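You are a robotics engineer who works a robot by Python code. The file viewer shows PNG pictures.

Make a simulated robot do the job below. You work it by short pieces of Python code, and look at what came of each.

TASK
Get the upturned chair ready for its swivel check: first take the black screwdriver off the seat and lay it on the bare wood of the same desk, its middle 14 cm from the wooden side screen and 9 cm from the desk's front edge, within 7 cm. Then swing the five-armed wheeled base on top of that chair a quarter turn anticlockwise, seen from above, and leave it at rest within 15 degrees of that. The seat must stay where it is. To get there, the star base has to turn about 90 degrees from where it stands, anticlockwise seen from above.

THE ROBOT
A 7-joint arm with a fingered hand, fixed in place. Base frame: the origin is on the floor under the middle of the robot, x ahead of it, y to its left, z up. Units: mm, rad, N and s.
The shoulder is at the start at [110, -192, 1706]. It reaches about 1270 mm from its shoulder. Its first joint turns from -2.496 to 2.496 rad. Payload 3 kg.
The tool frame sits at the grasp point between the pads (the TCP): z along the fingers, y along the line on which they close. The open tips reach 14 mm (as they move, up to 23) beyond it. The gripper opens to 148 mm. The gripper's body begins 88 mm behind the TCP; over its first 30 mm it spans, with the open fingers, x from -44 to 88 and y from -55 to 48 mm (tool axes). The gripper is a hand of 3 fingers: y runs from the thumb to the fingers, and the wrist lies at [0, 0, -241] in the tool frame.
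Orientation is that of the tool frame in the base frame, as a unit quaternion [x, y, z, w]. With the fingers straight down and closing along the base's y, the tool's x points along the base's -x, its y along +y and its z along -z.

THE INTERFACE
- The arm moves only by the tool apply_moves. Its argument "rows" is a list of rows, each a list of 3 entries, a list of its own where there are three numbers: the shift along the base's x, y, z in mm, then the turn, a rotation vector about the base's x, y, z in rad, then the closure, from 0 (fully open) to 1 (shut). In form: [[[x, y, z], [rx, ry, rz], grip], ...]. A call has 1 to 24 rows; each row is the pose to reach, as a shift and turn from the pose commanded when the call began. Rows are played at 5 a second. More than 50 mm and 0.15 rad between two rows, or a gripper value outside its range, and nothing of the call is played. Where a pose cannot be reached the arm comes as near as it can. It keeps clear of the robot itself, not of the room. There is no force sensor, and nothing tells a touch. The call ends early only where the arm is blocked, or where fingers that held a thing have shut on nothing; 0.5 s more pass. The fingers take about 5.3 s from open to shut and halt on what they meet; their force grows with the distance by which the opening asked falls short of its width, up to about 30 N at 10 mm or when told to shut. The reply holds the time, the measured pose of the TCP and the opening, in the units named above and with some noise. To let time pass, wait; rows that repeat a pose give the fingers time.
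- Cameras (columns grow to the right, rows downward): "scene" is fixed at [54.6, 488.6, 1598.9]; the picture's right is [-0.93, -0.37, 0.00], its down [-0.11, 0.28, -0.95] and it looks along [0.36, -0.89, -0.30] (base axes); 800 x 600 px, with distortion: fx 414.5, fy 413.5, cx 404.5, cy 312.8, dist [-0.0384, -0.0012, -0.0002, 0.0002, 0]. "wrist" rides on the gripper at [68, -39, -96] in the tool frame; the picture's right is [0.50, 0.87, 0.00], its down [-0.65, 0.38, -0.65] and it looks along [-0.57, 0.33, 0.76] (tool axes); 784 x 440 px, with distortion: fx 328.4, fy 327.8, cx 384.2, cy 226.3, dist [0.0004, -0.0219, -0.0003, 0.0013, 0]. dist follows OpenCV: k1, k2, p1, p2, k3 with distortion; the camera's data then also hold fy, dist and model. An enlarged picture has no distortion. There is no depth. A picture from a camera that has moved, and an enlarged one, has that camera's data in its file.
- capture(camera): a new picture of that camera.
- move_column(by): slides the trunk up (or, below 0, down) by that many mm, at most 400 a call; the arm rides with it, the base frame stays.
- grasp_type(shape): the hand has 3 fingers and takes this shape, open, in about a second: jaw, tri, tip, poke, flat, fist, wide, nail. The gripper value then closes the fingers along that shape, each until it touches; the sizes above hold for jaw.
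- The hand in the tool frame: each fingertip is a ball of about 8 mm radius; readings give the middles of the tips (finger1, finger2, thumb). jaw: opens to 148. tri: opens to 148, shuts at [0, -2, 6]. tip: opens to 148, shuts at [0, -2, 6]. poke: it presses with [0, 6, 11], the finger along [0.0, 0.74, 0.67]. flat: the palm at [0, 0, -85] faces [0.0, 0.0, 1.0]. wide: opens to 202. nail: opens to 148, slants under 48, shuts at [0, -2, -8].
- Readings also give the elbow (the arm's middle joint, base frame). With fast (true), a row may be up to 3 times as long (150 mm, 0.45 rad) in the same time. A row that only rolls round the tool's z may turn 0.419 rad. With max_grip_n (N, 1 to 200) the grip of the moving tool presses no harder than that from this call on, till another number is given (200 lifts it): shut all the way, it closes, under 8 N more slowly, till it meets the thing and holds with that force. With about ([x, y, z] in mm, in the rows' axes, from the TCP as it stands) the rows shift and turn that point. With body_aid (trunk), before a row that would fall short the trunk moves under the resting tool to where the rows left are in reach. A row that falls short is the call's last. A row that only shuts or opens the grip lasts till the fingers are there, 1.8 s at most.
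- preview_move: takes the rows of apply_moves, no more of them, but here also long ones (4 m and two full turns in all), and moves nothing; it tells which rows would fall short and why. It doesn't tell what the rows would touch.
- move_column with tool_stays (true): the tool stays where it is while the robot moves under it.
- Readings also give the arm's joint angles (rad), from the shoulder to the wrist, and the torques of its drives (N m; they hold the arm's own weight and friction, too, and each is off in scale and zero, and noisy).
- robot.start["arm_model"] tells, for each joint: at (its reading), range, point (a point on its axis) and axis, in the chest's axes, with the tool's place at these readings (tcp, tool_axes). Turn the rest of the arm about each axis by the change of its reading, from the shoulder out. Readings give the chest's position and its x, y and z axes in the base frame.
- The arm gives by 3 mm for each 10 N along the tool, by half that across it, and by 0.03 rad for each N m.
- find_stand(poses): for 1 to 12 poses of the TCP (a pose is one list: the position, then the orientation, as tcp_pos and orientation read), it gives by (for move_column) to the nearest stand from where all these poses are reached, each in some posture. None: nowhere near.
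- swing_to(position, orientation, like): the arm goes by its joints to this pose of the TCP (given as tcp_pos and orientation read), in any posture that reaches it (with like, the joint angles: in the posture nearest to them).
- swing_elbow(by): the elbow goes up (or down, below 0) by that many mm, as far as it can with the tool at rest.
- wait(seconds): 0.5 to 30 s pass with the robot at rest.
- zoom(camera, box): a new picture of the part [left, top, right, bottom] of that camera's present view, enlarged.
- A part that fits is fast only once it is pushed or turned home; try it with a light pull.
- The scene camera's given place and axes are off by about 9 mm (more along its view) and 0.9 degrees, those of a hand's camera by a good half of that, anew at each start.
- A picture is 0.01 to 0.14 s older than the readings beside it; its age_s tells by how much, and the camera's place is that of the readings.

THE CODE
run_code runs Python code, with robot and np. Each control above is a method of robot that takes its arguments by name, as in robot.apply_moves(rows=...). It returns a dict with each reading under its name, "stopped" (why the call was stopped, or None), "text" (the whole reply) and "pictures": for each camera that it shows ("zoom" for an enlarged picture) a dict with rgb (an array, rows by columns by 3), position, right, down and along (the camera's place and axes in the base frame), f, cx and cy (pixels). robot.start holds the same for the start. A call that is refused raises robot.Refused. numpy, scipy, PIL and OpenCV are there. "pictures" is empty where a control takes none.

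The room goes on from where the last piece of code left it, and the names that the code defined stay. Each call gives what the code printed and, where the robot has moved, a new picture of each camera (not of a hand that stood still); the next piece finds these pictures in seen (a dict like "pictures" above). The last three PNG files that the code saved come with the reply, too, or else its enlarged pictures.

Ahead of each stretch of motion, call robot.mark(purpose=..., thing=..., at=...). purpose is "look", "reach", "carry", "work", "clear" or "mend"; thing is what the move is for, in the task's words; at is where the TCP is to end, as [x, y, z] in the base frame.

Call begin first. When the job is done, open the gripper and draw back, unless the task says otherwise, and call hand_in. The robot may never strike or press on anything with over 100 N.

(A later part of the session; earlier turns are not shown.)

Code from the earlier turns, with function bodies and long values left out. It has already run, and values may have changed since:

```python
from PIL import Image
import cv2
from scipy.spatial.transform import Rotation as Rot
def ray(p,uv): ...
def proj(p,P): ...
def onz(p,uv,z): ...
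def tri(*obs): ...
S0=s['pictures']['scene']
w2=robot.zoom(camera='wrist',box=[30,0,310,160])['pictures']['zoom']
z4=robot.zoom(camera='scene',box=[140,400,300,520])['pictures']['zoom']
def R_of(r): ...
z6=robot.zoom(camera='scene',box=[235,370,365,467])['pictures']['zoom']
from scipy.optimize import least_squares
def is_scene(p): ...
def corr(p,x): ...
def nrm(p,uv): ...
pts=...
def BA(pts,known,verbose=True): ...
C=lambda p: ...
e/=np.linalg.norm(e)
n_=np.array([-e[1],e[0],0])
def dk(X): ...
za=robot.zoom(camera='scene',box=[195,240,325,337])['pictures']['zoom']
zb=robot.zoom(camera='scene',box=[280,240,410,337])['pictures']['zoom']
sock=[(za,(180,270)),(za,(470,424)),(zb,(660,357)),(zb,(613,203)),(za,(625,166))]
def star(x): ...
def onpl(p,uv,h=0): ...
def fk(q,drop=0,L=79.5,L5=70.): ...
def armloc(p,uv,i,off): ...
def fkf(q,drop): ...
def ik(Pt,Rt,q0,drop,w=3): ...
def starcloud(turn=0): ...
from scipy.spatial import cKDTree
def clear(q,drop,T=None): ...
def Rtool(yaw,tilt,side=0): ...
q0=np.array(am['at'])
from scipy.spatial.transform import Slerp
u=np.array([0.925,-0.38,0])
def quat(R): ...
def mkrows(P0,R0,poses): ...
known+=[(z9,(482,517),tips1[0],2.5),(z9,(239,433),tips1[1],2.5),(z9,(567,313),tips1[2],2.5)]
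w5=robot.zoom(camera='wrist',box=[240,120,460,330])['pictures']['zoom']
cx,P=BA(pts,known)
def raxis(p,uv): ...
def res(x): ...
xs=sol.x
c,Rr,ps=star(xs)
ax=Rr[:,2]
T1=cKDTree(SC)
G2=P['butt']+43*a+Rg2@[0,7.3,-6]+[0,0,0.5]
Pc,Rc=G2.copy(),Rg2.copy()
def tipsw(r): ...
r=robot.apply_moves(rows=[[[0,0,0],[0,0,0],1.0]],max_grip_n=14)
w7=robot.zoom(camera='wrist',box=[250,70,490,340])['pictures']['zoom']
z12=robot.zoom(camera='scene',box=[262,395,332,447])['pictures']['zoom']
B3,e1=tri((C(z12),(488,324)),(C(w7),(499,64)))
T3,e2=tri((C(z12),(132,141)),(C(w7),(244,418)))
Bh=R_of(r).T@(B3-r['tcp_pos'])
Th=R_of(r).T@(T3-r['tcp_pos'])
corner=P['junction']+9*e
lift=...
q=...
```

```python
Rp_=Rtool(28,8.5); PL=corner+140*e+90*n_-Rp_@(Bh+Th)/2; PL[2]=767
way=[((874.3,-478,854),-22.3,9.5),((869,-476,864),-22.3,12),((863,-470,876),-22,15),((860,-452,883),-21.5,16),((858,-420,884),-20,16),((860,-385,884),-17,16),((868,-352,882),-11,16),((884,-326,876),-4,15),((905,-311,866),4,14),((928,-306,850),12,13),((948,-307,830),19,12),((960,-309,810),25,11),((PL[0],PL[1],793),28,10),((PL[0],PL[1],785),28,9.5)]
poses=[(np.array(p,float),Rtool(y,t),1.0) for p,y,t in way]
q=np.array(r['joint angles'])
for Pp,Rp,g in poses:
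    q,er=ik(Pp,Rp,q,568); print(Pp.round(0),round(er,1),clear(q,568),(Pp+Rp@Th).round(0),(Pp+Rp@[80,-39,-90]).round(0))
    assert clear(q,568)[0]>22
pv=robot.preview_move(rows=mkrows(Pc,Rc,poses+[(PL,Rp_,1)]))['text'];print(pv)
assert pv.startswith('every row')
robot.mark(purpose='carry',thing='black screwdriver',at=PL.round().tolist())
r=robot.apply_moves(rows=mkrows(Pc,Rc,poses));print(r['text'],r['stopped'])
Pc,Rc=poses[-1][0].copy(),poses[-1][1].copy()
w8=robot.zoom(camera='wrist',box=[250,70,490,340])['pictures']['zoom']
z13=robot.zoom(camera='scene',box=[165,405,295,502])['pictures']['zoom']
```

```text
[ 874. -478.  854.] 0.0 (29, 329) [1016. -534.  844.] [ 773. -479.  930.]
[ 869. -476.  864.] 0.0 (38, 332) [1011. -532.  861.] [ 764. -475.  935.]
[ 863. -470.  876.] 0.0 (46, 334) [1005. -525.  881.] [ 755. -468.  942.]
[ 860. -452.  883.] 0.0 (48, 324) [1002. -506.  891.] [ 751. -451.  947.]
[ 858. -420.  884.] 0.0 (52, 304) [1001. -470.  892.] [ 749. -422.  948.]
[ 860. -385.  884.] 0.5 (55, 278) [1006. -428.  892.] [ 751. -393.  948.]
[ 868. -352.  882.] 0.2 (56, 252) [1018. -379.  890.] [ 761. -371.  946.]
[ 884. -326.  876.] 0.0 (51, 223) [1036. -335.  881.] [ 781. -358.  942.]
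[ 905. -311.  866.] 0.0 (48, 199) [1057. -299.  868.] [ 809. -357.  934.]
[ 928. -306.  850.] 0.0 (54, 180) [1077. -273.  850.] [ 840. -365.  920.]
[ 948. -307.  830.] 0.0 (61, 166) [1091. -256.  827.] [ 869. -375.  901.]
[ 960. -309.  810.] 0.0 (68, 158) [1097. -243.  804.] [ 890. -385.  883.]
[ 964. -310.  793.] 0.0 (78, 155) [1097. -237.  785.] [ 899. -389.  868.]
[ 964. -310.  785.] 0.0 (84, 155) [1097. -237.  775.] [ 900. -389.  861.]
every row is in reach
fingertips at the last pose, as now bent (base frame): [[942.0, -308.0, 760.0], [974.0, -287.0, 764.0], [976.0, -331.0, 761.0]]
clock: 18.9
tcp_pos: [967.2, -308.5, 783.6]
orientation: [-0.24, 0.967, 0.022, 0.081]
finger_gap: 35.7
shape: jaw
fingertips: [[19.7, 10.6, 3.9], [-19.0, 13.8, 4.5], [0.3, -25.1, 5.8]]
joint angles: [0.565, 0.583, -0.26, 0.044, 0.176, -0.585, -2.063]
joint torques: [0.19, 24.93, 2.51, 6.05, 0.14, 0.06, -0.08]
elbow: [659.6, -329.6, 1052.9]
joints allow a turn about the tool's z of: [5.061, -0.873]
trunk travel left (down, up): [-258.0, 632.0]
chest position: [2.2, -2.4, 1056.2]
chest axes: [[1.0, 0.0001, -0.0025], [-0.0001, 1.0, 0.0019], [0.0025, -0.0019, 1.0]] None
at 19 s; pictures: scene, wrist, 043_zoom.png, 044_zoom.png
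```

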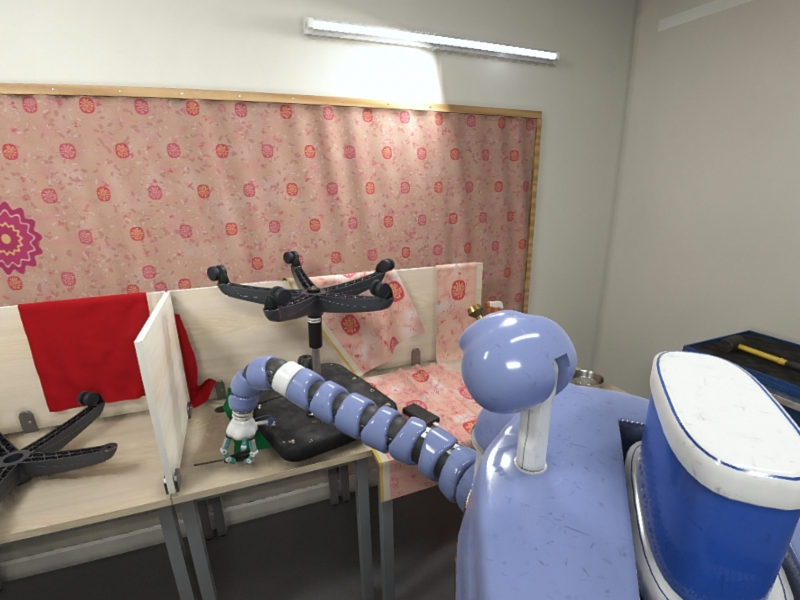

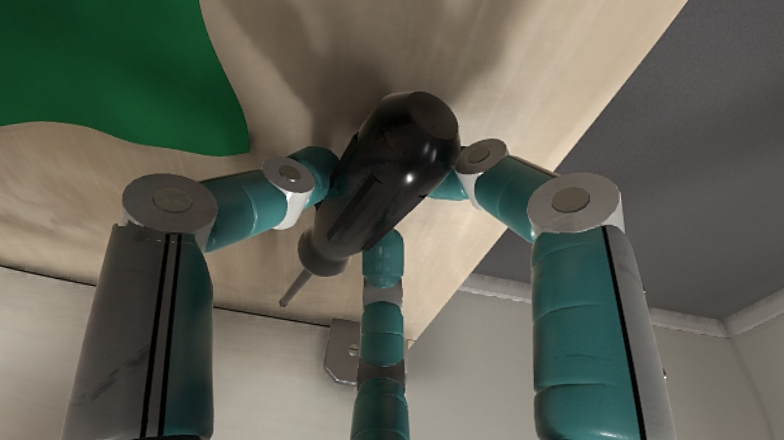

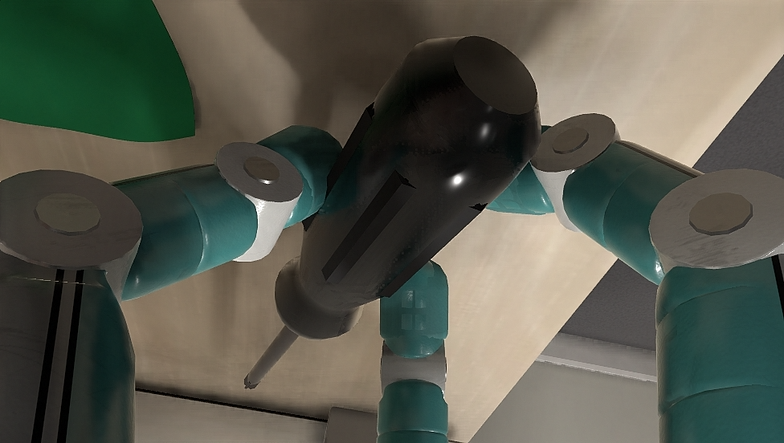

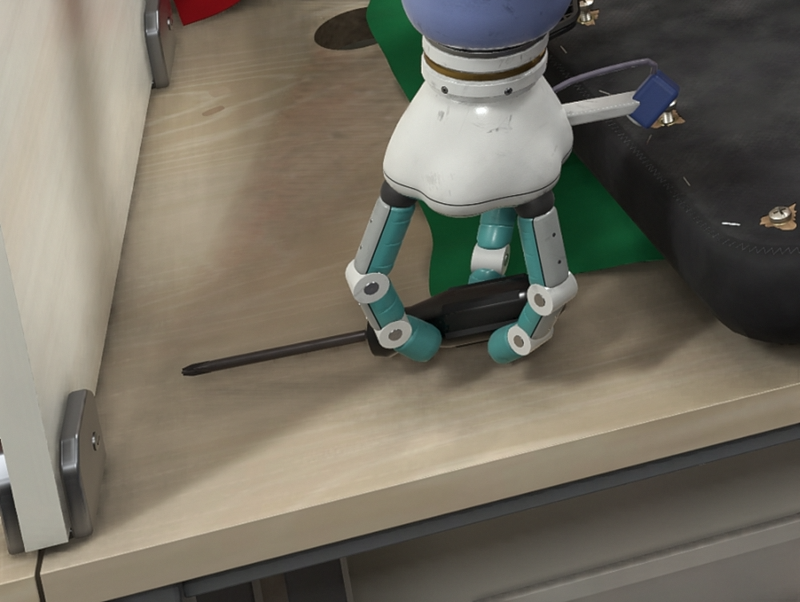

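```python
T4,e2=tri((C(z13),(182,372)),(C(w8),(246,388)));print(T4,e2,dk(T4))
print('cloth',tri((C(z4),(495,274)),(C(w8),(195,135))),tri((C(w5),(679,266)),(C(w8),(195,135))))
print('clamp',tri((C(z13),(96,440)),(C(seen['wrist']),(354,351))))
o,d=ray(C(w8),(497,76)); tt=np.linspace(60,140,801); X=o+d*tt[:,None]; B4=X[np.argmin(abs(np.linalg.norm(X-(np.array(r['tcp_pos'])+R_of(r)@Bh),axis=1)))]
print(B4,np.linalg.norm(T4-B4),dk(B4),dk((B4+T4)/2),np.degrees(np.arcsin((T4-B4)[2]/198)))
print(tipsw(r))
```

```text
[1099.7 -241.7  760.2] [0.1, 0.1] [ 46. 119. 760.]
cloth (array([1016.1, -343.9,  751.6]), [0.6, 0.6]) (array([1022.3, -341.6,  745.5]), [0.3, 0.3])
clamp (array([1079.7, -176.2,  772.5]), [0.9, 0.9])
[ 931.44355887 -337.46044886  784.5225064 ] 195.1201626367977 [232.  67. 785.] [139.  93. 772.] -7.05608990699865
[[ 945.63934066 -307.8902102   776.4988645 ]
 [ 977.96252263 -287.18336898  782.39196506]
 [ 979.52907353 -330.34921489  777.7394749 ]]
at 19 s; pictures: none, as the robot has not moved
```

```python
poses=[(Pc+[0,0,-7],Rtool(28,10.5),1),(Pc+[0,0,-13],Rtool(28,11.2),1),(Pc+[0,0,-16],Rtool(28,11.2),1)]
robot.mark(purpose='carry',thing='black screwdriver',at=[967,-309,768])
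r=robot.apply_moves(rows=mkrows(Pc,Rc,poses));print(r['tcp_pos'],r['joint torques'],r['stopped'],tipsw(r))
Pc,Rc=poses[-1][0].copy(),poses[-1][1].copy()
if r['stopped'] is None and abs(r['tcp_pos'][2]-767.6)<2.5:
    robot.mark(purpose='clear',thing='black screwdriver',at=[967,-309,768])
    r=robot.apply_moves(rows=[[[0,0,0],[0,0,0],0.58]]);print(r['text'],r['stopped'],tipsw(r))
z13=robot.zoom(camera='scene',box=[165,405,295,502])['pictures']['zoom']
q=np.array(r['joint angles'])
for z in (900,935,965):
  for tilt in (0,6,12):
    q2,er=ik(np.array([900,-185,z]),Rtool(0,tilt),q0,568); q3,er3=ik(np.array([875,-380,z+400]),Rtool(-45,tilt*0.95,-tilt*0.3),q2,168)
    print(z,tilt,round(er,1),round(er3,1),min(clear(q2,d)[0] for d in range(168,568,25)),q2.round(2),q3.round(2))
```

```text
[964.0, -309.8, 767.6] [-0.44, 20.83, 1.35, 4.79, 0.13, -0.24, -0.13] None [[ 942.62215422 -309.13117793  759.9710822 ]
 [ 974.78552675 -288.47450498  766.8347059 ]
 [ 976.88783337 -330.3627761   762.76616199]]
clock: 21.6
tcp_pos: [965.2, -310.8, 770.6]
orientation: [-0.241, 0.966, 0.024, 0.093]
finger_gap: 63.8
shape: jaw
fingertips: [[34.9, 21.0, 4.7], [-33.0, 18.8, 6.3], [-0.5, -38.8, 5.8]]
joint angles: [0.623, 0.56, -0.295, 0.068, 0.157, -0.588, -2.049]
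joint torques: [-0.22, 2.73, -0.19, -9.86, 0.13, -4.67, -0.18]
elbow: [655.3, -335.7, 1031.5]
joints allow a turn about the tool's z of: [5.411, -0.873]
trunk travel left (down, up): [-258.0, 632.0]
chest position: [1.4, -1.2, 1056.2]
chest axes: [[1.0, 0.0, -0.0019], [0.0, 1.0, 0.0017], [0.0019, -0.0017, 1.0]] None [[ 925.87830842 -307.92067565  759.34770856]
 [ 986.02309733 -278.41937125  770.75329518]
 [ 984.83840326 -344.29117028  764.94273646]]
900 0 5.1 5.8 58 [ 0.52  0.65 -0.33  0.06  0.26 -0.69 -1.34] [ 0.79  0.65 -0.34  0.06  0.26 -0.69 -0.79]
900 6 0.0 0.0 61 [ 0.67  0.63 -0.43  0.1   0.24 -0.69 -1.27] [ 0.87  0.64 -0.41  0.08  0.2  -0.69 -0.75]
900 12 0.0 0.0 68 [ 0.8   0.6  -0.52  0.14  0.16 -0.68 -1.24] [ 0.94  0.63 -0.48  0.1   0.1  -0.69 -0.72]
935 0 28.3 29.0 53 [ 0.55  0.65 -0.34  0.07  0.28 -0.69 -1.33] [ 0.81  0.65 -0.35  0.07  0.29 -0.69 -0.78]
935 6 7.8 21.8 60 [ 0.65  0.65 -0.4   0.1   0.29 -0.69 -1.28] [ 0.87  0.65 -0.41  0.09  0.21 -0.69 -0.76]
935 12 0.0 14.8 67 [ 0.77  0.63 -0.48  0.14  0.24 -0.69 -1.24] [ 0.93  0.65 -0.47  0.1   0.13 -0.69 -0.73]
965 0 47.6 48.2 49 [ 0.57  0.65 -0.34  0.09  0.3  -0.69 -1.31] [ 0.84  0.65 -0.35  0.09  0.31 -0.69 -0.77]
965 6 26.4 40.8 55 [ 0.66  0.65 -0.4   0.11  0.31 -0.69 -1.27] [ 0.88  0.65 -0.4   0.1   0.22 -0.69 -0.76]
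965 12 5.3 33.5 66 [ 0.74  0.65 -0.45  0.13  0.29 -0.69 -1.24] [ 0.92  0.65 -0.46  0.11  0.13 -0.69 -0.74]
at 22 s; pictures: scene, wrist, 048_zoom.png
```

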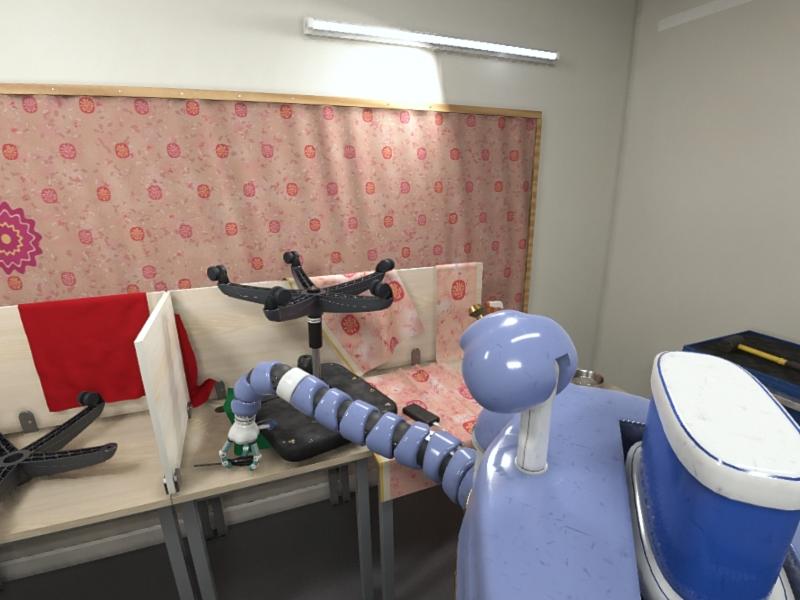

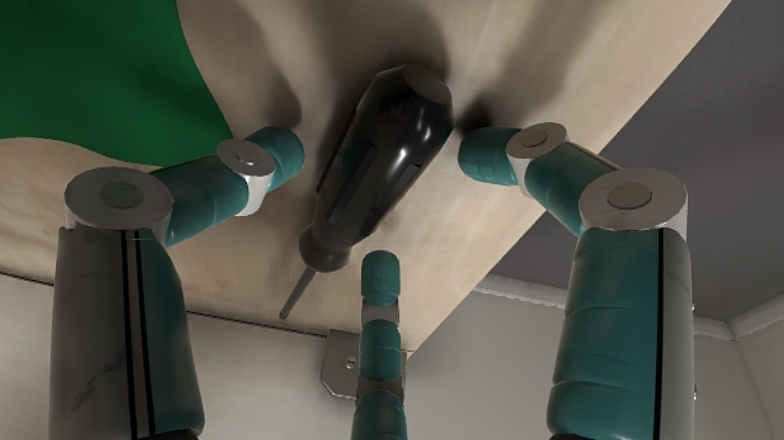

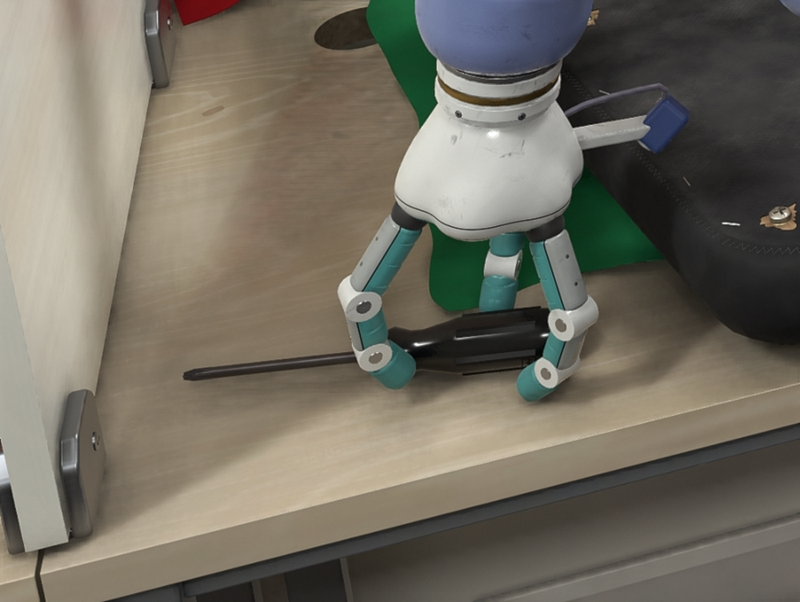

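```python
way=[(Pc+[0,0,10],28,10.5,.57),(Pc+[0,0,28],28,9.5,.53),(Pc+[-2,3,52],26,8,.48),(Pc+[-12,22,78],19,6.5,.44),(Pc+[-30,55,96],11,5,.40),(Pc+[-48,92,105],3,3.5,.36),(Pc+[-63,121,109],-5,2.5,.33),(Pc+[-69,133,110],-10,2,.3)]
poses=[(np.array(p,float),Rtool(y,t),g) for p,y,t,g in way]
q=np.array(r['joint angles'])
for Pp,Rp,g in poses:
    q,er=ik(Pp,Rp,q,566); print(Pp.round(0),round(er,1),clear(q,566)); assert clear(q,566)[0]>30
cl=[clear(q,d) for d in range(66,566,40)];print(cl); assert min(min(x) for x in cl)>50
pv=robot.preview_move(rows=mkrows(Pc,Rc,poses))['text'];print(pv)
assert pv.startswith('every row')
robot.mark(purpose='clear',thing='black screwdriver',at=poses[-1][0].round().tolist())
r=robot.apply_moves(rows=mkrows(Pc,Rc,poses));print(r['text'],r['stopped'])
Pc,Rc=poses[-1][0].copy(),poses[-1][1].copy()
def starpose(turn,Rg=160,h=-32,off=0):
    th=xs[5]+2*np.pi/5+turn; rad=Rr@[np.cos(th),np.sin(th),0]; tan=np.cross(ax,rad)
    return c+rad*Rg+ax*h-tan*off,np.stack([rad,-tan,-ax],1)
print(robot.find_stand(poses=[list(p)+quat(R) for p,R in [starpose(0),starpose(0.8),starpose(np.pi/2),starpose(0,h=90),starpose(np.pi/2,h=100)]])['text'])
print([clear(np.array(r['joint angles']),d) for d in range(66,566,40)])
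```

```text
[ 964. -310.  779.] 0.0 (97, 156)
[ 964. -310.  797.] 0.0 (78, 155)
[ 962. -307.  821.] 0.0 (54, 152)
[ 952. -288.  847.] 0.0 (40, 143)
[ 934. -255.  865.] 0.0 (52, 129)
[ 916. -218.  874.] 0.0 (78, 116)
[ 901. -189.  878.] 0.0 (96, 114)
[ 895. -177.  879.] 0.0 (103, 114)
[(142, 238), (119, 206), (104, 177), (99, 152), (98, 131), (98, 118), (97, 114), (84, 114), (70, 114), (67, 114), (67, 114), (73, 114), (91, 114)]
every row is in reach
fingertips at the last pose, as now bent (base frame): [[864.0, -150.0, 871.0], [931.0, -164.0, 873.0], [888.0, -215.0, 872.0]]
clock: 23.8
tcp_pos: [896.9, -176.8, 876.1]
orientation: [0.089, 0.996, -0.004, 0.018]
finger_gap: 101.1
shape: jaw
fingertips: [[51.0, 29.4, 5.8], [-52.0, 29.8, 6.3], [0.2, -59.9, 5.2]]
joint angles: [0.607, 0.63, -0.4, 0.079, 0.236, -0.686, -1.105]
joint torques: [-0.47, 18.39, 3.75, 5.4, -0.02, -0.14, -0.15]
elbow: [637.4, -246.7, 1116.2]
joints allow a turn about the tool's z of: [4.014, -1.745]
trunk travel left (down, up): [-258.0, 632.0]
chest position: [1.9, -1.0, 1055.9]
chest axes: [[1.0, 0.0, -0.0023], [0.0, 1.0, 0.0016], [0.0023, -0.0016, 1.0]] None
by: 500.0
[(147, 239), (124, 207), (109, 177), (102, 151), (102, 130), (101, 116), (102, 111), (87, 111), (74, 111), (71, 111), (71, 111), (77, 111), (95, 111)]
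at 24 s; pictures: scene, wrist
```

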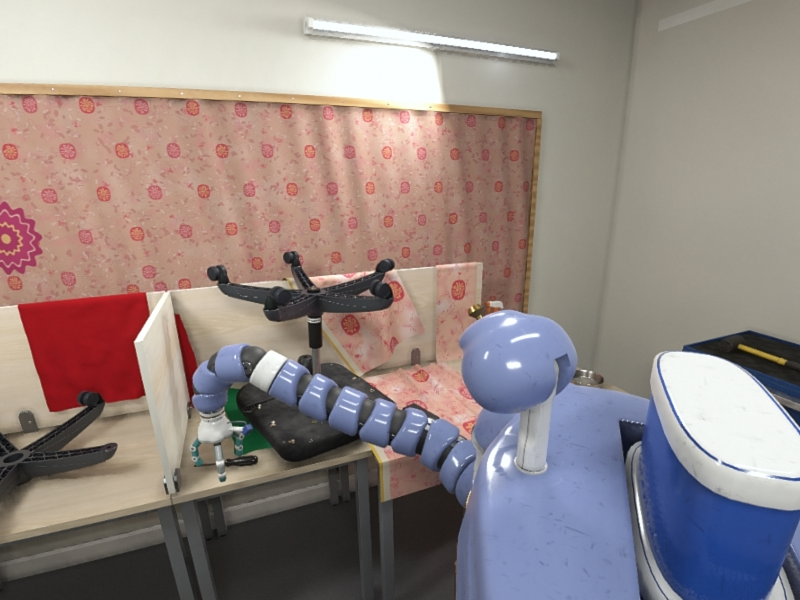

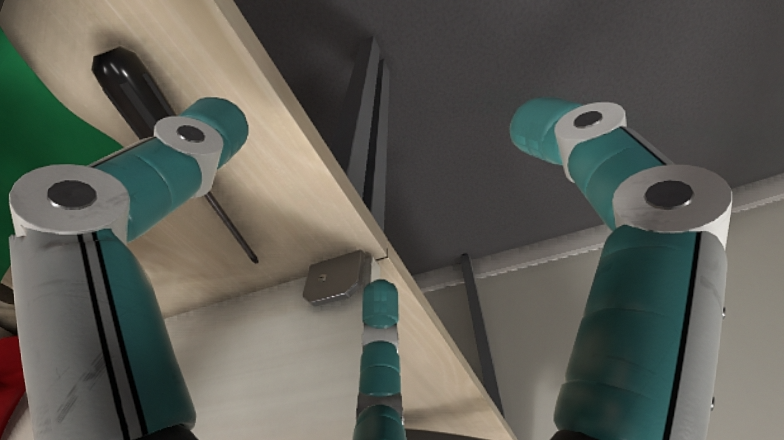

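```python
Wn=C(seen['wrist']);b_,t_=onz(Wn,(107,55),762),onz(Wn,(256,263),760);mid=dk((b_+t_)/2);print(dk(b_),dk(t_),mid)
assert np.hypot(mid[0]-140,mid[1]-90)<25
robot.mark(purpose='reach',thing='five-armed wheeled base',at=starpose(0)[0].round().tolist())
r=robot.move_column(by=400);print(r['tcp_pos'],r['stopped'])
if r['stopped'] is None:
    r=robot.move_column(by=100);print(r['text'],r['stopped'])
za2=robot.zoom(camera='scene',box=[195,240,325,337])['pictures']['zoom']
z14=robot.zoom(camera='scene',box=[150,360,410,510])['pictures']['zoom']
```

```text
[237.  68. 762.] [ 49. 112. 760.] [143.  90. 761.]
[897.3, -177.6, 1274.9] None
clock: 30.7
tcp_pos: [898.3, -177.5, 1376.5]
orientation: [0.087, 0.996, -0.003, 0.018]
finger_gap: 101.1
shape: jaw
fingertips: [[51.0, 29.4, 5.8], [-52.0, 29.8, 6.3], [0.2, -59.9, 5.2]]
joint angles: [0.609, 0.628, -0.401, 0.08, 0.237, -0.688, -1.105]
joint torques: [-0.32, 17.8, 4.07, 4.17, -0.07, -0.14, -0.1]
elbow: [637.8, -248.0, 1618.7]
trunk travel left (down, up): [-758.0, 132.0]
chest position: [4.3, -3.2, 1555.7]
chest axes: [[1.0, 0.0001, -0.0024], [-0.0001, 1.0, 0.0017], [0.0024, -0.0017, 1.0]] None
at 31 s; pictures: scene, wrist, 056_zoom.png, 057_zoom.png
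```

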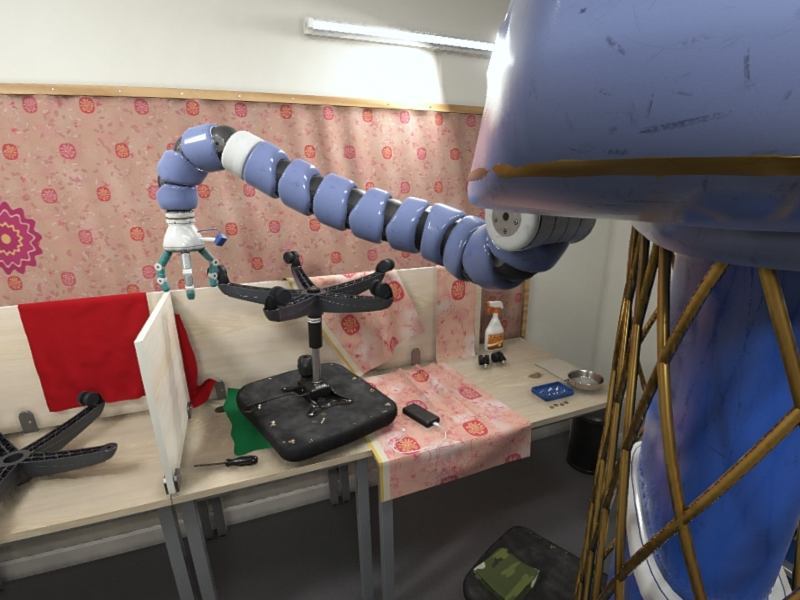

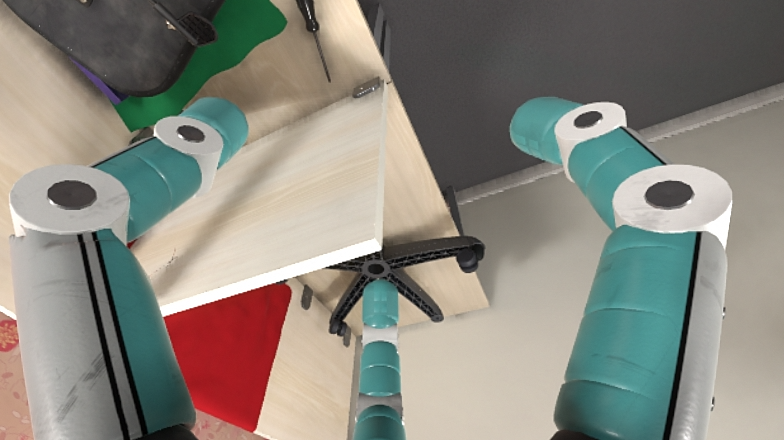

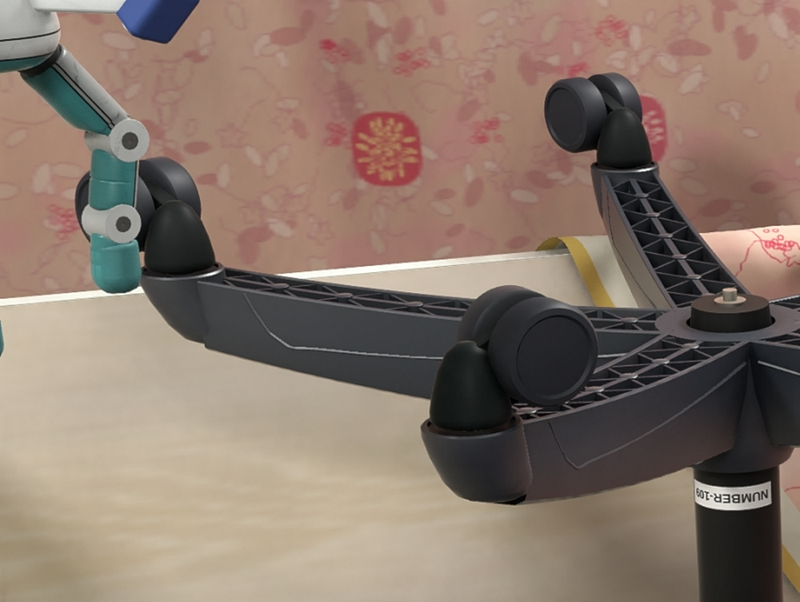

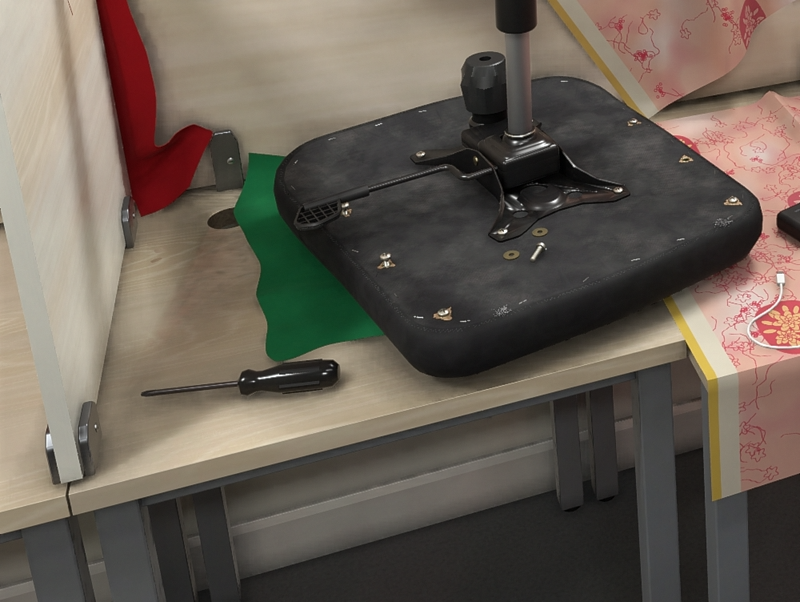

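```python
Pc=np.array([897.5,-177.5,1376.5])
PS,RS=starpose(0,Rg=168,h=60,off=8)
print(PS,quat(RS))
sl=Slerp([0,1],Rot.from_matrix([Rc,RS]))
N=13;poses=[]
for i in range(N):
    f=(i+1)/N; t=(1-np.cos(np.pi*f))/2; tr=np.interp(f,[0,0.08,0.85,1],[0,0.05,0.97,1]); tz=np.interp(f,[0,0.69,0.77,0.85,0.92,1],[0,0,0.15,0.45,0.8,1])
    poses.append((Pc+(PS-Pc)*[t,t,tz],sl(tr).as_matrix(),0.3+0.08*f))
q=np.array(r['joint angles'])
for Pp,Rp,g in poses:
    q,er=ik(Pp,Rp,q,66); print(Pp.round(0),round(er,1),clear(q,66),T1.query([Pp+Rp@np.array(t) for t in r['fingertips']])[0].min().round(),q.round(2))
pv=robot.preview_move(rows=mkrows(Pc,Rc,poses+[starpose(t,off=8)+(0.5,) for t in np.linspace(0,1.65,8)]))['text'];print(pv)
```

```text
[ 864.61832737 -500.30998941 1333.25842421] [0.6308522985281905, 0.7756125016358327, 0.014674332067691242, 0.015339124038592349]
[ 897. -182. 1376.] 0.0 (137, 236) 91.0 [ 0.61  0.63 -0.4   0.08  0.23 -0.69 -1.06]
[ 896. -196. 1376.] 0.0 (126, 240) 78.0 [ 0.64  0.62 -0.4   0.08  0.23 -0.69 -0.97]
[ 893. -218. 1376.] 0.0 (111, 247) 58.0 [ 0.68  0.62 -0.41  0.08  0.24 -0.69 -0.88]
[ 890. -247. 1376.] 0.0 (94, 259) 36.0 [ 0.73  0.62 -0.41  0.09  0.25 -0.69 -0.81]
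[ 887. -282. 1376.] 0.0 (79, 276) 26.0 [ 0.77  0.62 -0.41  0.09  0.25 -0.69 -0.74]
[ 883. -319. 1376.] 0.0 (68, 298) 45.0 [ 0.81  0.62 -0.41  0.09  0.25 -0.69 -0.68]
[ 879. -358. 1376.] 0.0 (66, 321) 37.0 [ 0.84  0.62 -0.4   0.09  0.24 -0.69 -0.63]
[ 875. -396. 1376.] 0.0 (66, 344) 25.0 [ 0.86  0.62 -0.38  0.08  0.23 -0.69 -0.58]
[ 872. -431. 1376.] 0.0 (69, 366) 26.0 [ 0.87  0.62 -0.35  0.08  0.22 -0.68 -0.53]
[ 869. -460. 1370.] 0.0 (70, 382) 21.0 [ 0.87  0.62 -0.34  0.07  0.21 -0.68 -0.47]
[ 867. -482. 1358.] 0.0 (69, 391) 32.0 [ 0.88  0.62 -0.33  0.06  0.2  -0.67 -0.4 ]
[ 865. -496. 1342.] 0.0 (65, 393) 39.0 [ 0.9   0.61 -0.33  0.06  0.19 -0.66 -0.4 ]
[ 865. -500. 1333.] 0.0 (63, 392) 43.0 [ 0.91  0.61 -0.33  0.06  0.18 -0.65 -0.39]
every row is in reach
fingertips at the last pose, as now bent (base frame): [[681.0, -688.0, 1226.0], [780.0, -660.0, 1231.0], [756.0, -760.0, 1230.0]]
at 31 s; pictures: scene, wrist
```

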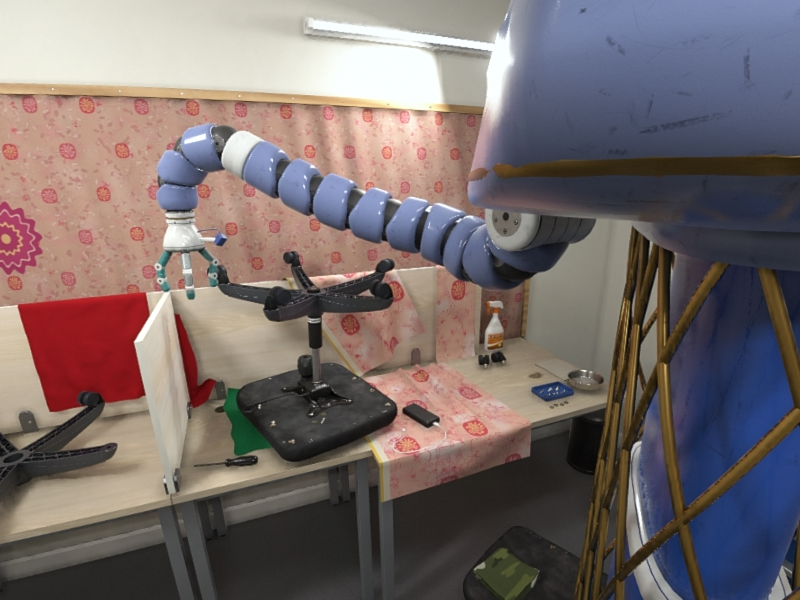

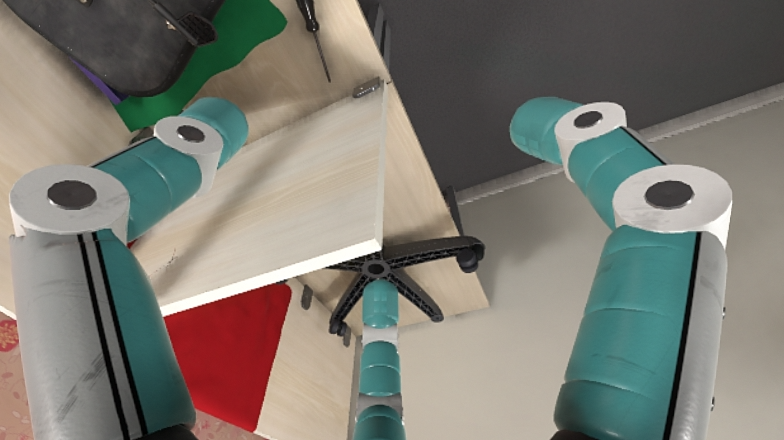

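```python
poses=[(Pp+[0,0,10*np.sin(np.pi*(i+1)/N)],Rp,g) for i,(Pp,Rp,g) in enumerate(poses)]
pv=robot.preview_move(rows=mkrows(Pc,Rc,poses))['text'];assert pv.startswith('every row'),pv
robot.mark(purpose='reach',thing='five-armed wheeled base',at=starpose(0,off=8)[0].round().tolist())
r=robot.apply_moves(rows=mkrows(Pc,Rc,poses));print(r['text'],r['stopped'])
Pc,Rc=poses[-1][0].copy(),poses[-1][1].copy()
w9=robot.zoom(camera='wrist',box=[170,0,560,300])['pictures']['zoom']
za3=robot.zoom(camera='scene',box=[230,240,360,337])['pictures']['zoom']
```

```text
clock: 33.9
tcp_pos: [863.9, -498.1, 1333.7]
orientation: [0.632, 0.775, 0.012, 0.015]
finger_gap: 92.7
shape: jaw
fingertips: [[46.0, 26.5, 5.5], [-46.7, 27.1, 6.2], [0.1, -54.0, 6.4]]
joint angles: [0.932, 0.627, -0.351, 0.04, 0.222, -0.641, -0.372]
joint torques: [-0.23, 20.17, 3.64, 4.83, 0.04, -0.36, -0.14]
elbow: [593.9, -452.0, 1603.2]
joints allow a turn about the tool's z of: [3.316, -2.618]
trunk travel left (down, up): [-758.0, 132.0]
chest position: [3.7, -4.3, 1552.6]
chest axes: [[1.0, 0.0, -0.0021], [0.0, 1.0, 0.0025], [0.0021, -0.0025, 1.0]] None
at 34 s; pictures: scene, wrist, 063_zoom.png, 064_zoom.png
```

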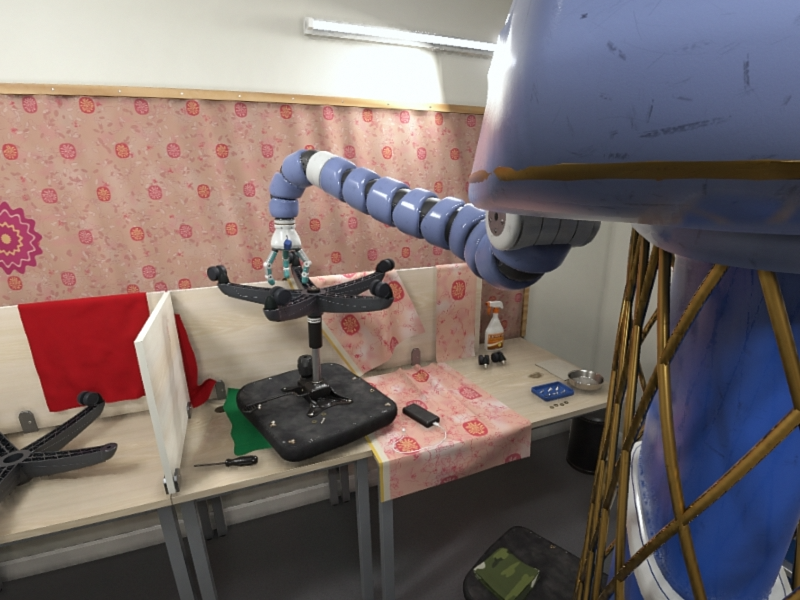

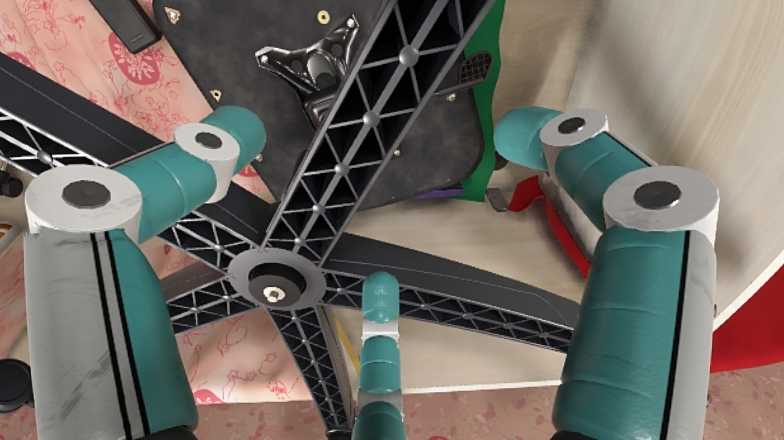

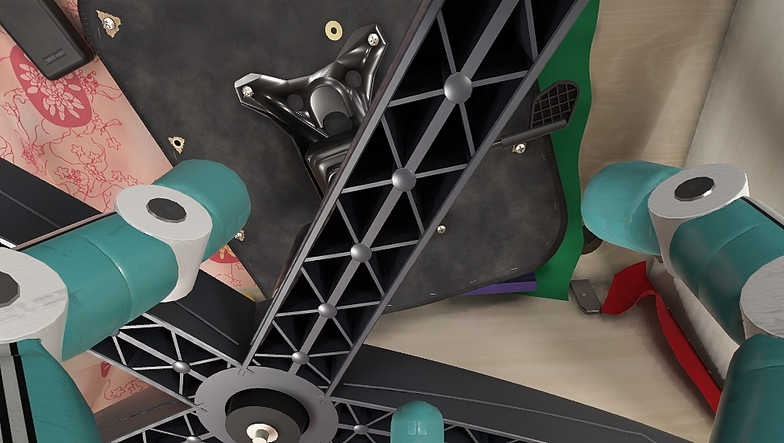

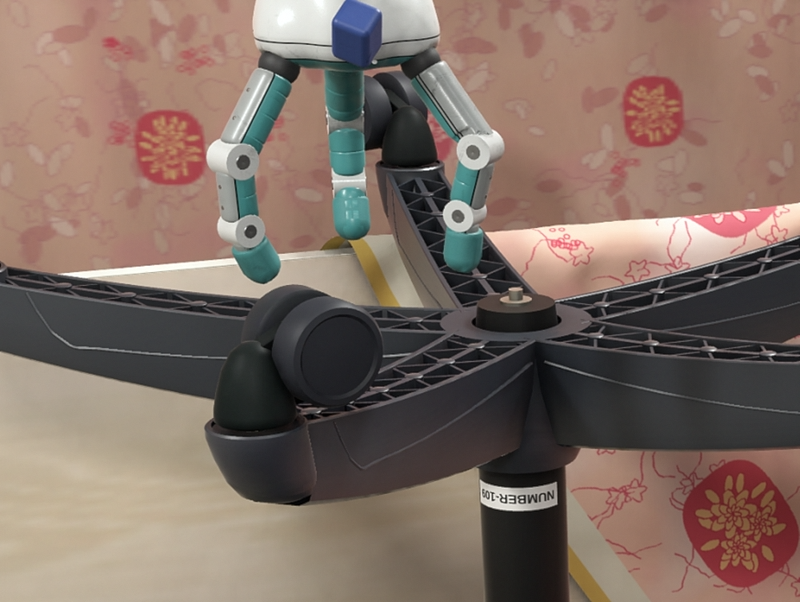

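```python
W5=seen['wrist']
pts['pin']=[(za,(729,290)),(w9,(260,439))]
pts['B1']=[(za,(675,346)),(w9,(299,357))]
pts['B2']=[(za,(649,361)),(w9,(326,311))]
pts['B3']=[(za,(620,376)),(w9,(360,252))]
pts['C1']=[(zb,(288,335)),(w9,(180,367))]
pts['C4']=[(zb,(463,353)),(W5,(45,158))]
pts['FL']=[(z6,(471,270)),(w9,(373,40))]
pts['FR']=[(z6,(706,186)),(w9,(247,92))]
pts['wash2'].append((w9,(333,30)));pts['screwL'].append((w9,(520,148)));pts['plateBL'].append((w9,(441,229)))
tp=tipsw(r);print([proj(C(za3),t).round(0) for t in tp])
known+=[(za3,(261,264),tp[0],2.5),(za3,(352,220),tp[1],2.5),(za3,(463,253),tp[2],2.5)]
cx,P=BA(pts,known)
def res(x):
    c,Rr,ps=star(x); a=Rr[:,2]; r=[]
    for (p,uv),X in zip(sock,ps): r.append((proj(C(p),X)-uv)/2)
    r.append((c+a*x[7]-P['pin']))
    r.append((proj(C(z6),c+a*x[8])-(507,72))/2)
    return np.concatenate(r)
sol=least_squares(res,xs);xs=sol.x
c,Rr,ps=star(xs);ax=Rr[:,2]
print(sol.cost,xs.round(3),ax,np.degrees(xs[5]));print(np.round(ps))
_,RB=starpose(0)
for k in ('B1','B2','B3','C1','C4'): print(k,(RB.T@(P[k]-c)).round(1))
def onh(p,uv,h):
    o,d=ray(C(p),uv); X=o+d*((c+ax*h-o)@ax)/(d@ax); return (RB.T@(X-c)).round(1)
for uv,h in [((403,179),-19),((457,87),-14),((333,192),-20),((464,170),-20),((381,100),-15),((529,76),-15),((294,268),-24),((414,245),-24)]: print(uv,onh(w9,uv,h))
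```

```text
[array([265., 260.]), array([352., 220.]), array([462., 253.])]
cost 24.228484872732118 scene [-0.16 -0.81  0.4 ] [ -7.1  -1.8 -11.3] wrist [-0.1  -0.26  0.  ] [4.  0.3 2.1]
junction [1055.1 -117.8  747.9] [0.3, 1.4, 1.4]
cloth [1018.9 -343.2  749.3] [1.7, 2.0, 1.4]
scrR [1050.7 -133.4 1230. ] [1.0, 1.0]
scrL [1064.1 -122.  1229.4] [0.4, 0.4]
clamp [1080.  -175.2  772.7] [1.0, 0.6, 0.9]
clamp2 [1388.5 -484.8  772.7] [0.3, 0.3]
knot [1311.  -445.1  747.8] [0.9, 0.9]
screwL [1063.9 -516.8  840. ] [0.8, 0.3, 0.1, 1.0]
butt [ 832.1 -467.4  842.8] [0.4, 0.4]
tip [1015.  -543.   840.8] [0.4, 0.4]
wash [ 823.9 -513.2  829.4] [0.1, 0.1]
wash2 [ 821.  -566.7  829.5] [0.2, 0.2, 0.1]
scrB [ 943.2 -445.6  840.8] [0.2, 0.2]
scrBbase [ 944.  -445.6  827.1] [0.1, 0.1]
plateBL [1069.6 -665.3  834.1] [0.2, 0.5, 0.7]
pin [ 898.8 -673.1 1259.7] [1.2, 1.2]
B1 [ 886.7 -613.6 1244.9] [2.9, 2.9]
B2 [ 879.4 -577.1 1245.9] [1.9, 1.9]
B3 [ 871.1 -538.  1248.2] [1.0, 1.0]
C1 [ 842.3 -668.7 1239.3] [0.7, 0.7]
C4 [ 723.1 -656.5 1242.9] [0.7, 0.7]
FL [ 858.4 -545.2  833.4] [0.1, 0.1]
FR [ 781.6 -681.1  832.2] [0.3, 0.3]
1.3041250325997804 [ 8.971780e+02 -6.738630e+02  1.271978e+03  4.000000e-03 -4.700000e-02
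  5.180000e-01  3.014410e+02 -1.232100e+01 -3.832390e+02] [-0.04652423 -0.00428408  0.99890798] 29.696560364979376
[[1159. -525. 1285.]
 [ 836. -379. 1270.]
 [ 598. -641. 1258.]
 [ 773. -949. 1265.]
 [1120. -877. 1281.]]
B1 [61.3  0.8 26.8]
B2 [98.5  1.1 25.6]
B3 [138.4   0.9  23.1]
C1 [ 16.4 -54.2  30.1]
C4 [  52.4 -168.1   21. ]
(403, 179) [178.2   0.7  19. ]
(457, 87) [216.5   0.5  14. ]
(333, 192) [159.4 -20.4  20. ]
(464, 170) [192.6  19.3  20. ]
(381, 100) [200.2 -19.3  15. ]
(529, 76) [230.8  19.3  15. ]
(294, 268) [115.2 -21.5  24. ]
(414, 245) [152.7  19.7  24. ]
at 34 s; pictures: none, as the robot has not moved
```

```python
PG3,RG3=starpose(0,Rg=160,h=-34,off=10)
sl=Slerp([0,1],Rot.from_matrix([Rc,RG3]))
poses=[(Pc+(PG3-Pc)*[min(1,t*1.6),min(1,t*1.6),t],sl(t).as_matrix(),g) for t,g in [(0.12,.39),(0.38,.40),(0.68,.41),(0.9,.43),(1,.46)]]
robot.mark(purpose='reach',thing='five-armed wheeled base',at=PG3.round().tolist())
r=robot.apply_moves(rows=mkrows(Pc,Rc,poses+[(PG3,RG3,1.0)]),max_grip_n=12);print(r['text'],r['stopped'])
Pc,Rc=PG3.copy(),RG3.copy()
print([(RB.T@(t-c)).round(1) for t in tipsw(r)])
za3=robot.zoom(camera='scene',box=[230,240,360,337])['pictures']['zoom']
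```

```text
clock: 40.9
tcp_pos: [873.8, -518.7, 1235.6]
orientation: [0.632, 0.774, 0.013, 0.014]
finger_gap: 46.5
shape: jaw
fingertips: [[16.2, 9.5, 0.7], [-3.1, 10.1, 5.3], [0.5, -43.7, 5.7]]
joint angles: [0.894, 0.588, -0.328, 0.014, 0.127, -0.579, -0.422]
joint torques: [-2.95, 22.22, -1.13, 7.08, 1.17, -1.01, -0.11]
elbow: [602.3, -458.9, 1545.3]
joints allow a turn about the tool's z of: [3.491, -2.443]
trunk travel left (down, up): [-758.0, 132.0]
chest position: [4.3, -5.0, 1554.7]
chest axes: [[1.0, -0.0001, -0.0024], [0.0001, 1.0, 0.0029], [0.0024, -0.0029, 1.0]] None
[array([173. ,  16.4,  36.7]), array([153.7,  16.9,  41.3]), array([157.5, -36.9,  41.2])]
at 41 s; pictures: scene, wrist, 067_zoom.png
```

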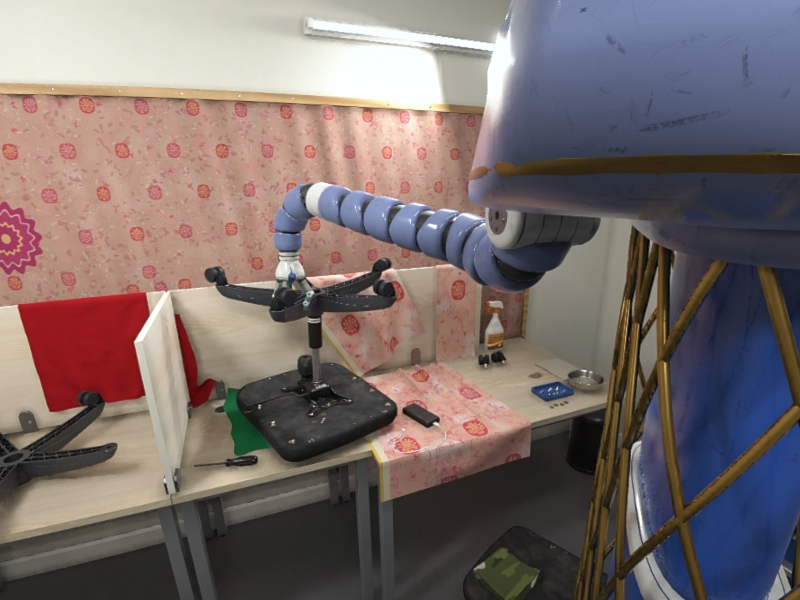

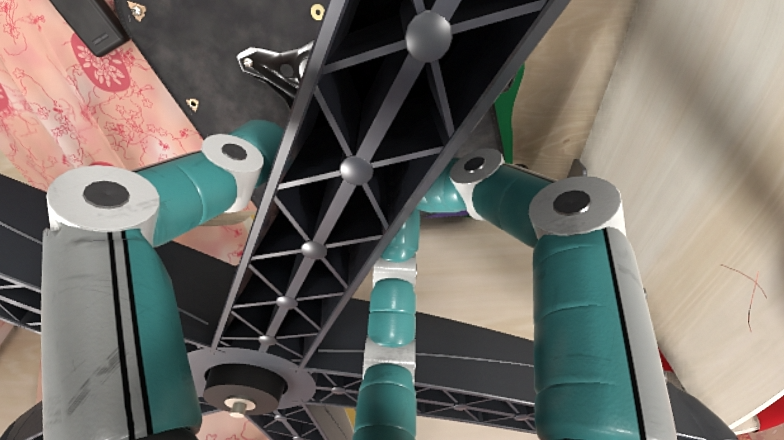

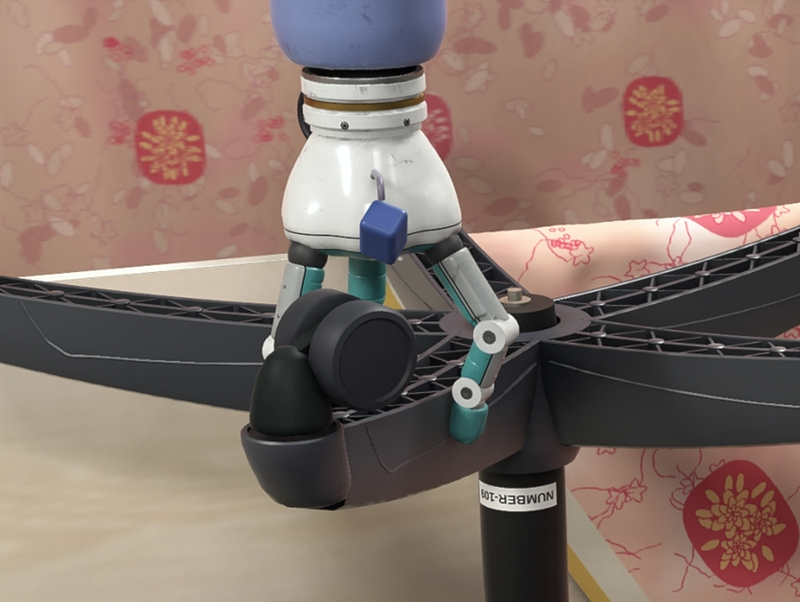

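```python
def ang(p,uv,h=0):
    o,d=ray(C(p),uv); best=min(np.radians(np.arange(-30,130,0.1)),key=lambda t:np.linalg.norm(proj(C(p),starpose(t,Rg=xs[6],h=h)[0])-uv))
    return round(np.degrees(best),1),np.linalg.norm(proj(C(p),starpose(best,Rg=xs[6],h=h)[0])-uv).round(1)
print(ang(za,(470,424)),ang(za3,(294,430)))
def seatshift():
    zz=robot.zoom(camera='scene',box=[235,370,365,467])['pictures']['zoom'];out=[]
    g0=cv2.cvtColor(z6['rgb'],cv2.COLOR_RGB2GRAY);g1=cv2.cvtColor(zz['rgb'],cv2.COLOR_RGB2GRAY)
    for x,y in [(352,434),(236,325),(706,186),(306,114),(490,318),(548,271),(543,312)]:
        m=cv2.matchTemplate(g1[y-60:y+60,x-60:x+60],g0[y-22:y+22,x-22:x+22],cv2.TM_CCOEFF_NORMED); l=cv2.minMaxLoc(m)[3]; out.append((l[0]-38,l[1]-38))
    return out
print(seatshift())
N=24; tot=np.radians(90-ang(za3,(294,430))[0])
v=np.minimum(1,np.minimum(np.arange(1,N+1)/4,np.arange(N,0,-1)/6)); ts=np.cumsum(v)/v.sum()*tot
poses=[starpose(t,Rg=160,h=-34,off=10)+(1.0,) for t in ts]
print(robot.preview_move(rows=mkrows(Pc,Rc,poses))['text'])
q=np.array(r['joint angles'])
for t,(Pp,Rp,g) in list(zip(ts,poses))[::3]:
    q,er=ik(Pp,Rp,q,66); print(round(np.degrees(t)),Pp.round(0),round(er,1),clear(q,66,cKDTree(starcloud(t+0.05))))
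# sweep of the star against the back screen
print(dk(c),[dk(onz(C(S0),uv,1230)) for uv in [(200,288),(300,278),(440,266)]])
```

```text
(np.float64(0.0), np.float64(0.3)) (np.float64(3.7), np.float64(1.8))
[(0, 1), (0, 1), (0, 0), (0, 0), (0, 1), (0, 0), (0, 0)]
every row is in reach
fingertips at the last pose, as now bent (base frame): [[721.0, -678.0, 1229.0], [740.0, -675.0, 1225.0], [745.0, -729.0, 1225.0]]
1 [ 873. -515. 1238.] 0.0 (18, 365)
11 [ 847. -522. 1236.] 0.0 (18, 387)
24 [ 814. -538. 1235.] 0.0 (18, 420)
37 [ 786. -560. 1233.] 0.0 (18, 455)
50 [ 763. -588. 1232.] 0.0 (18, 490)
63 [ 748. -621. 1231.] 0.0 (18, 524)
76 [ 740. -656. 1231.] 0.0 (18, 554)
84 [ 739. -680. 1231.] 0.0 (18, 571)
[ 495.  280. 1272.] [array([ 111.,  575., 1230.]), array([ 494.,  584., 1230.]), array([1136.,  562., 1230.])]
at 41 s; pictures: scene, wrist, 069_zoom.png
```

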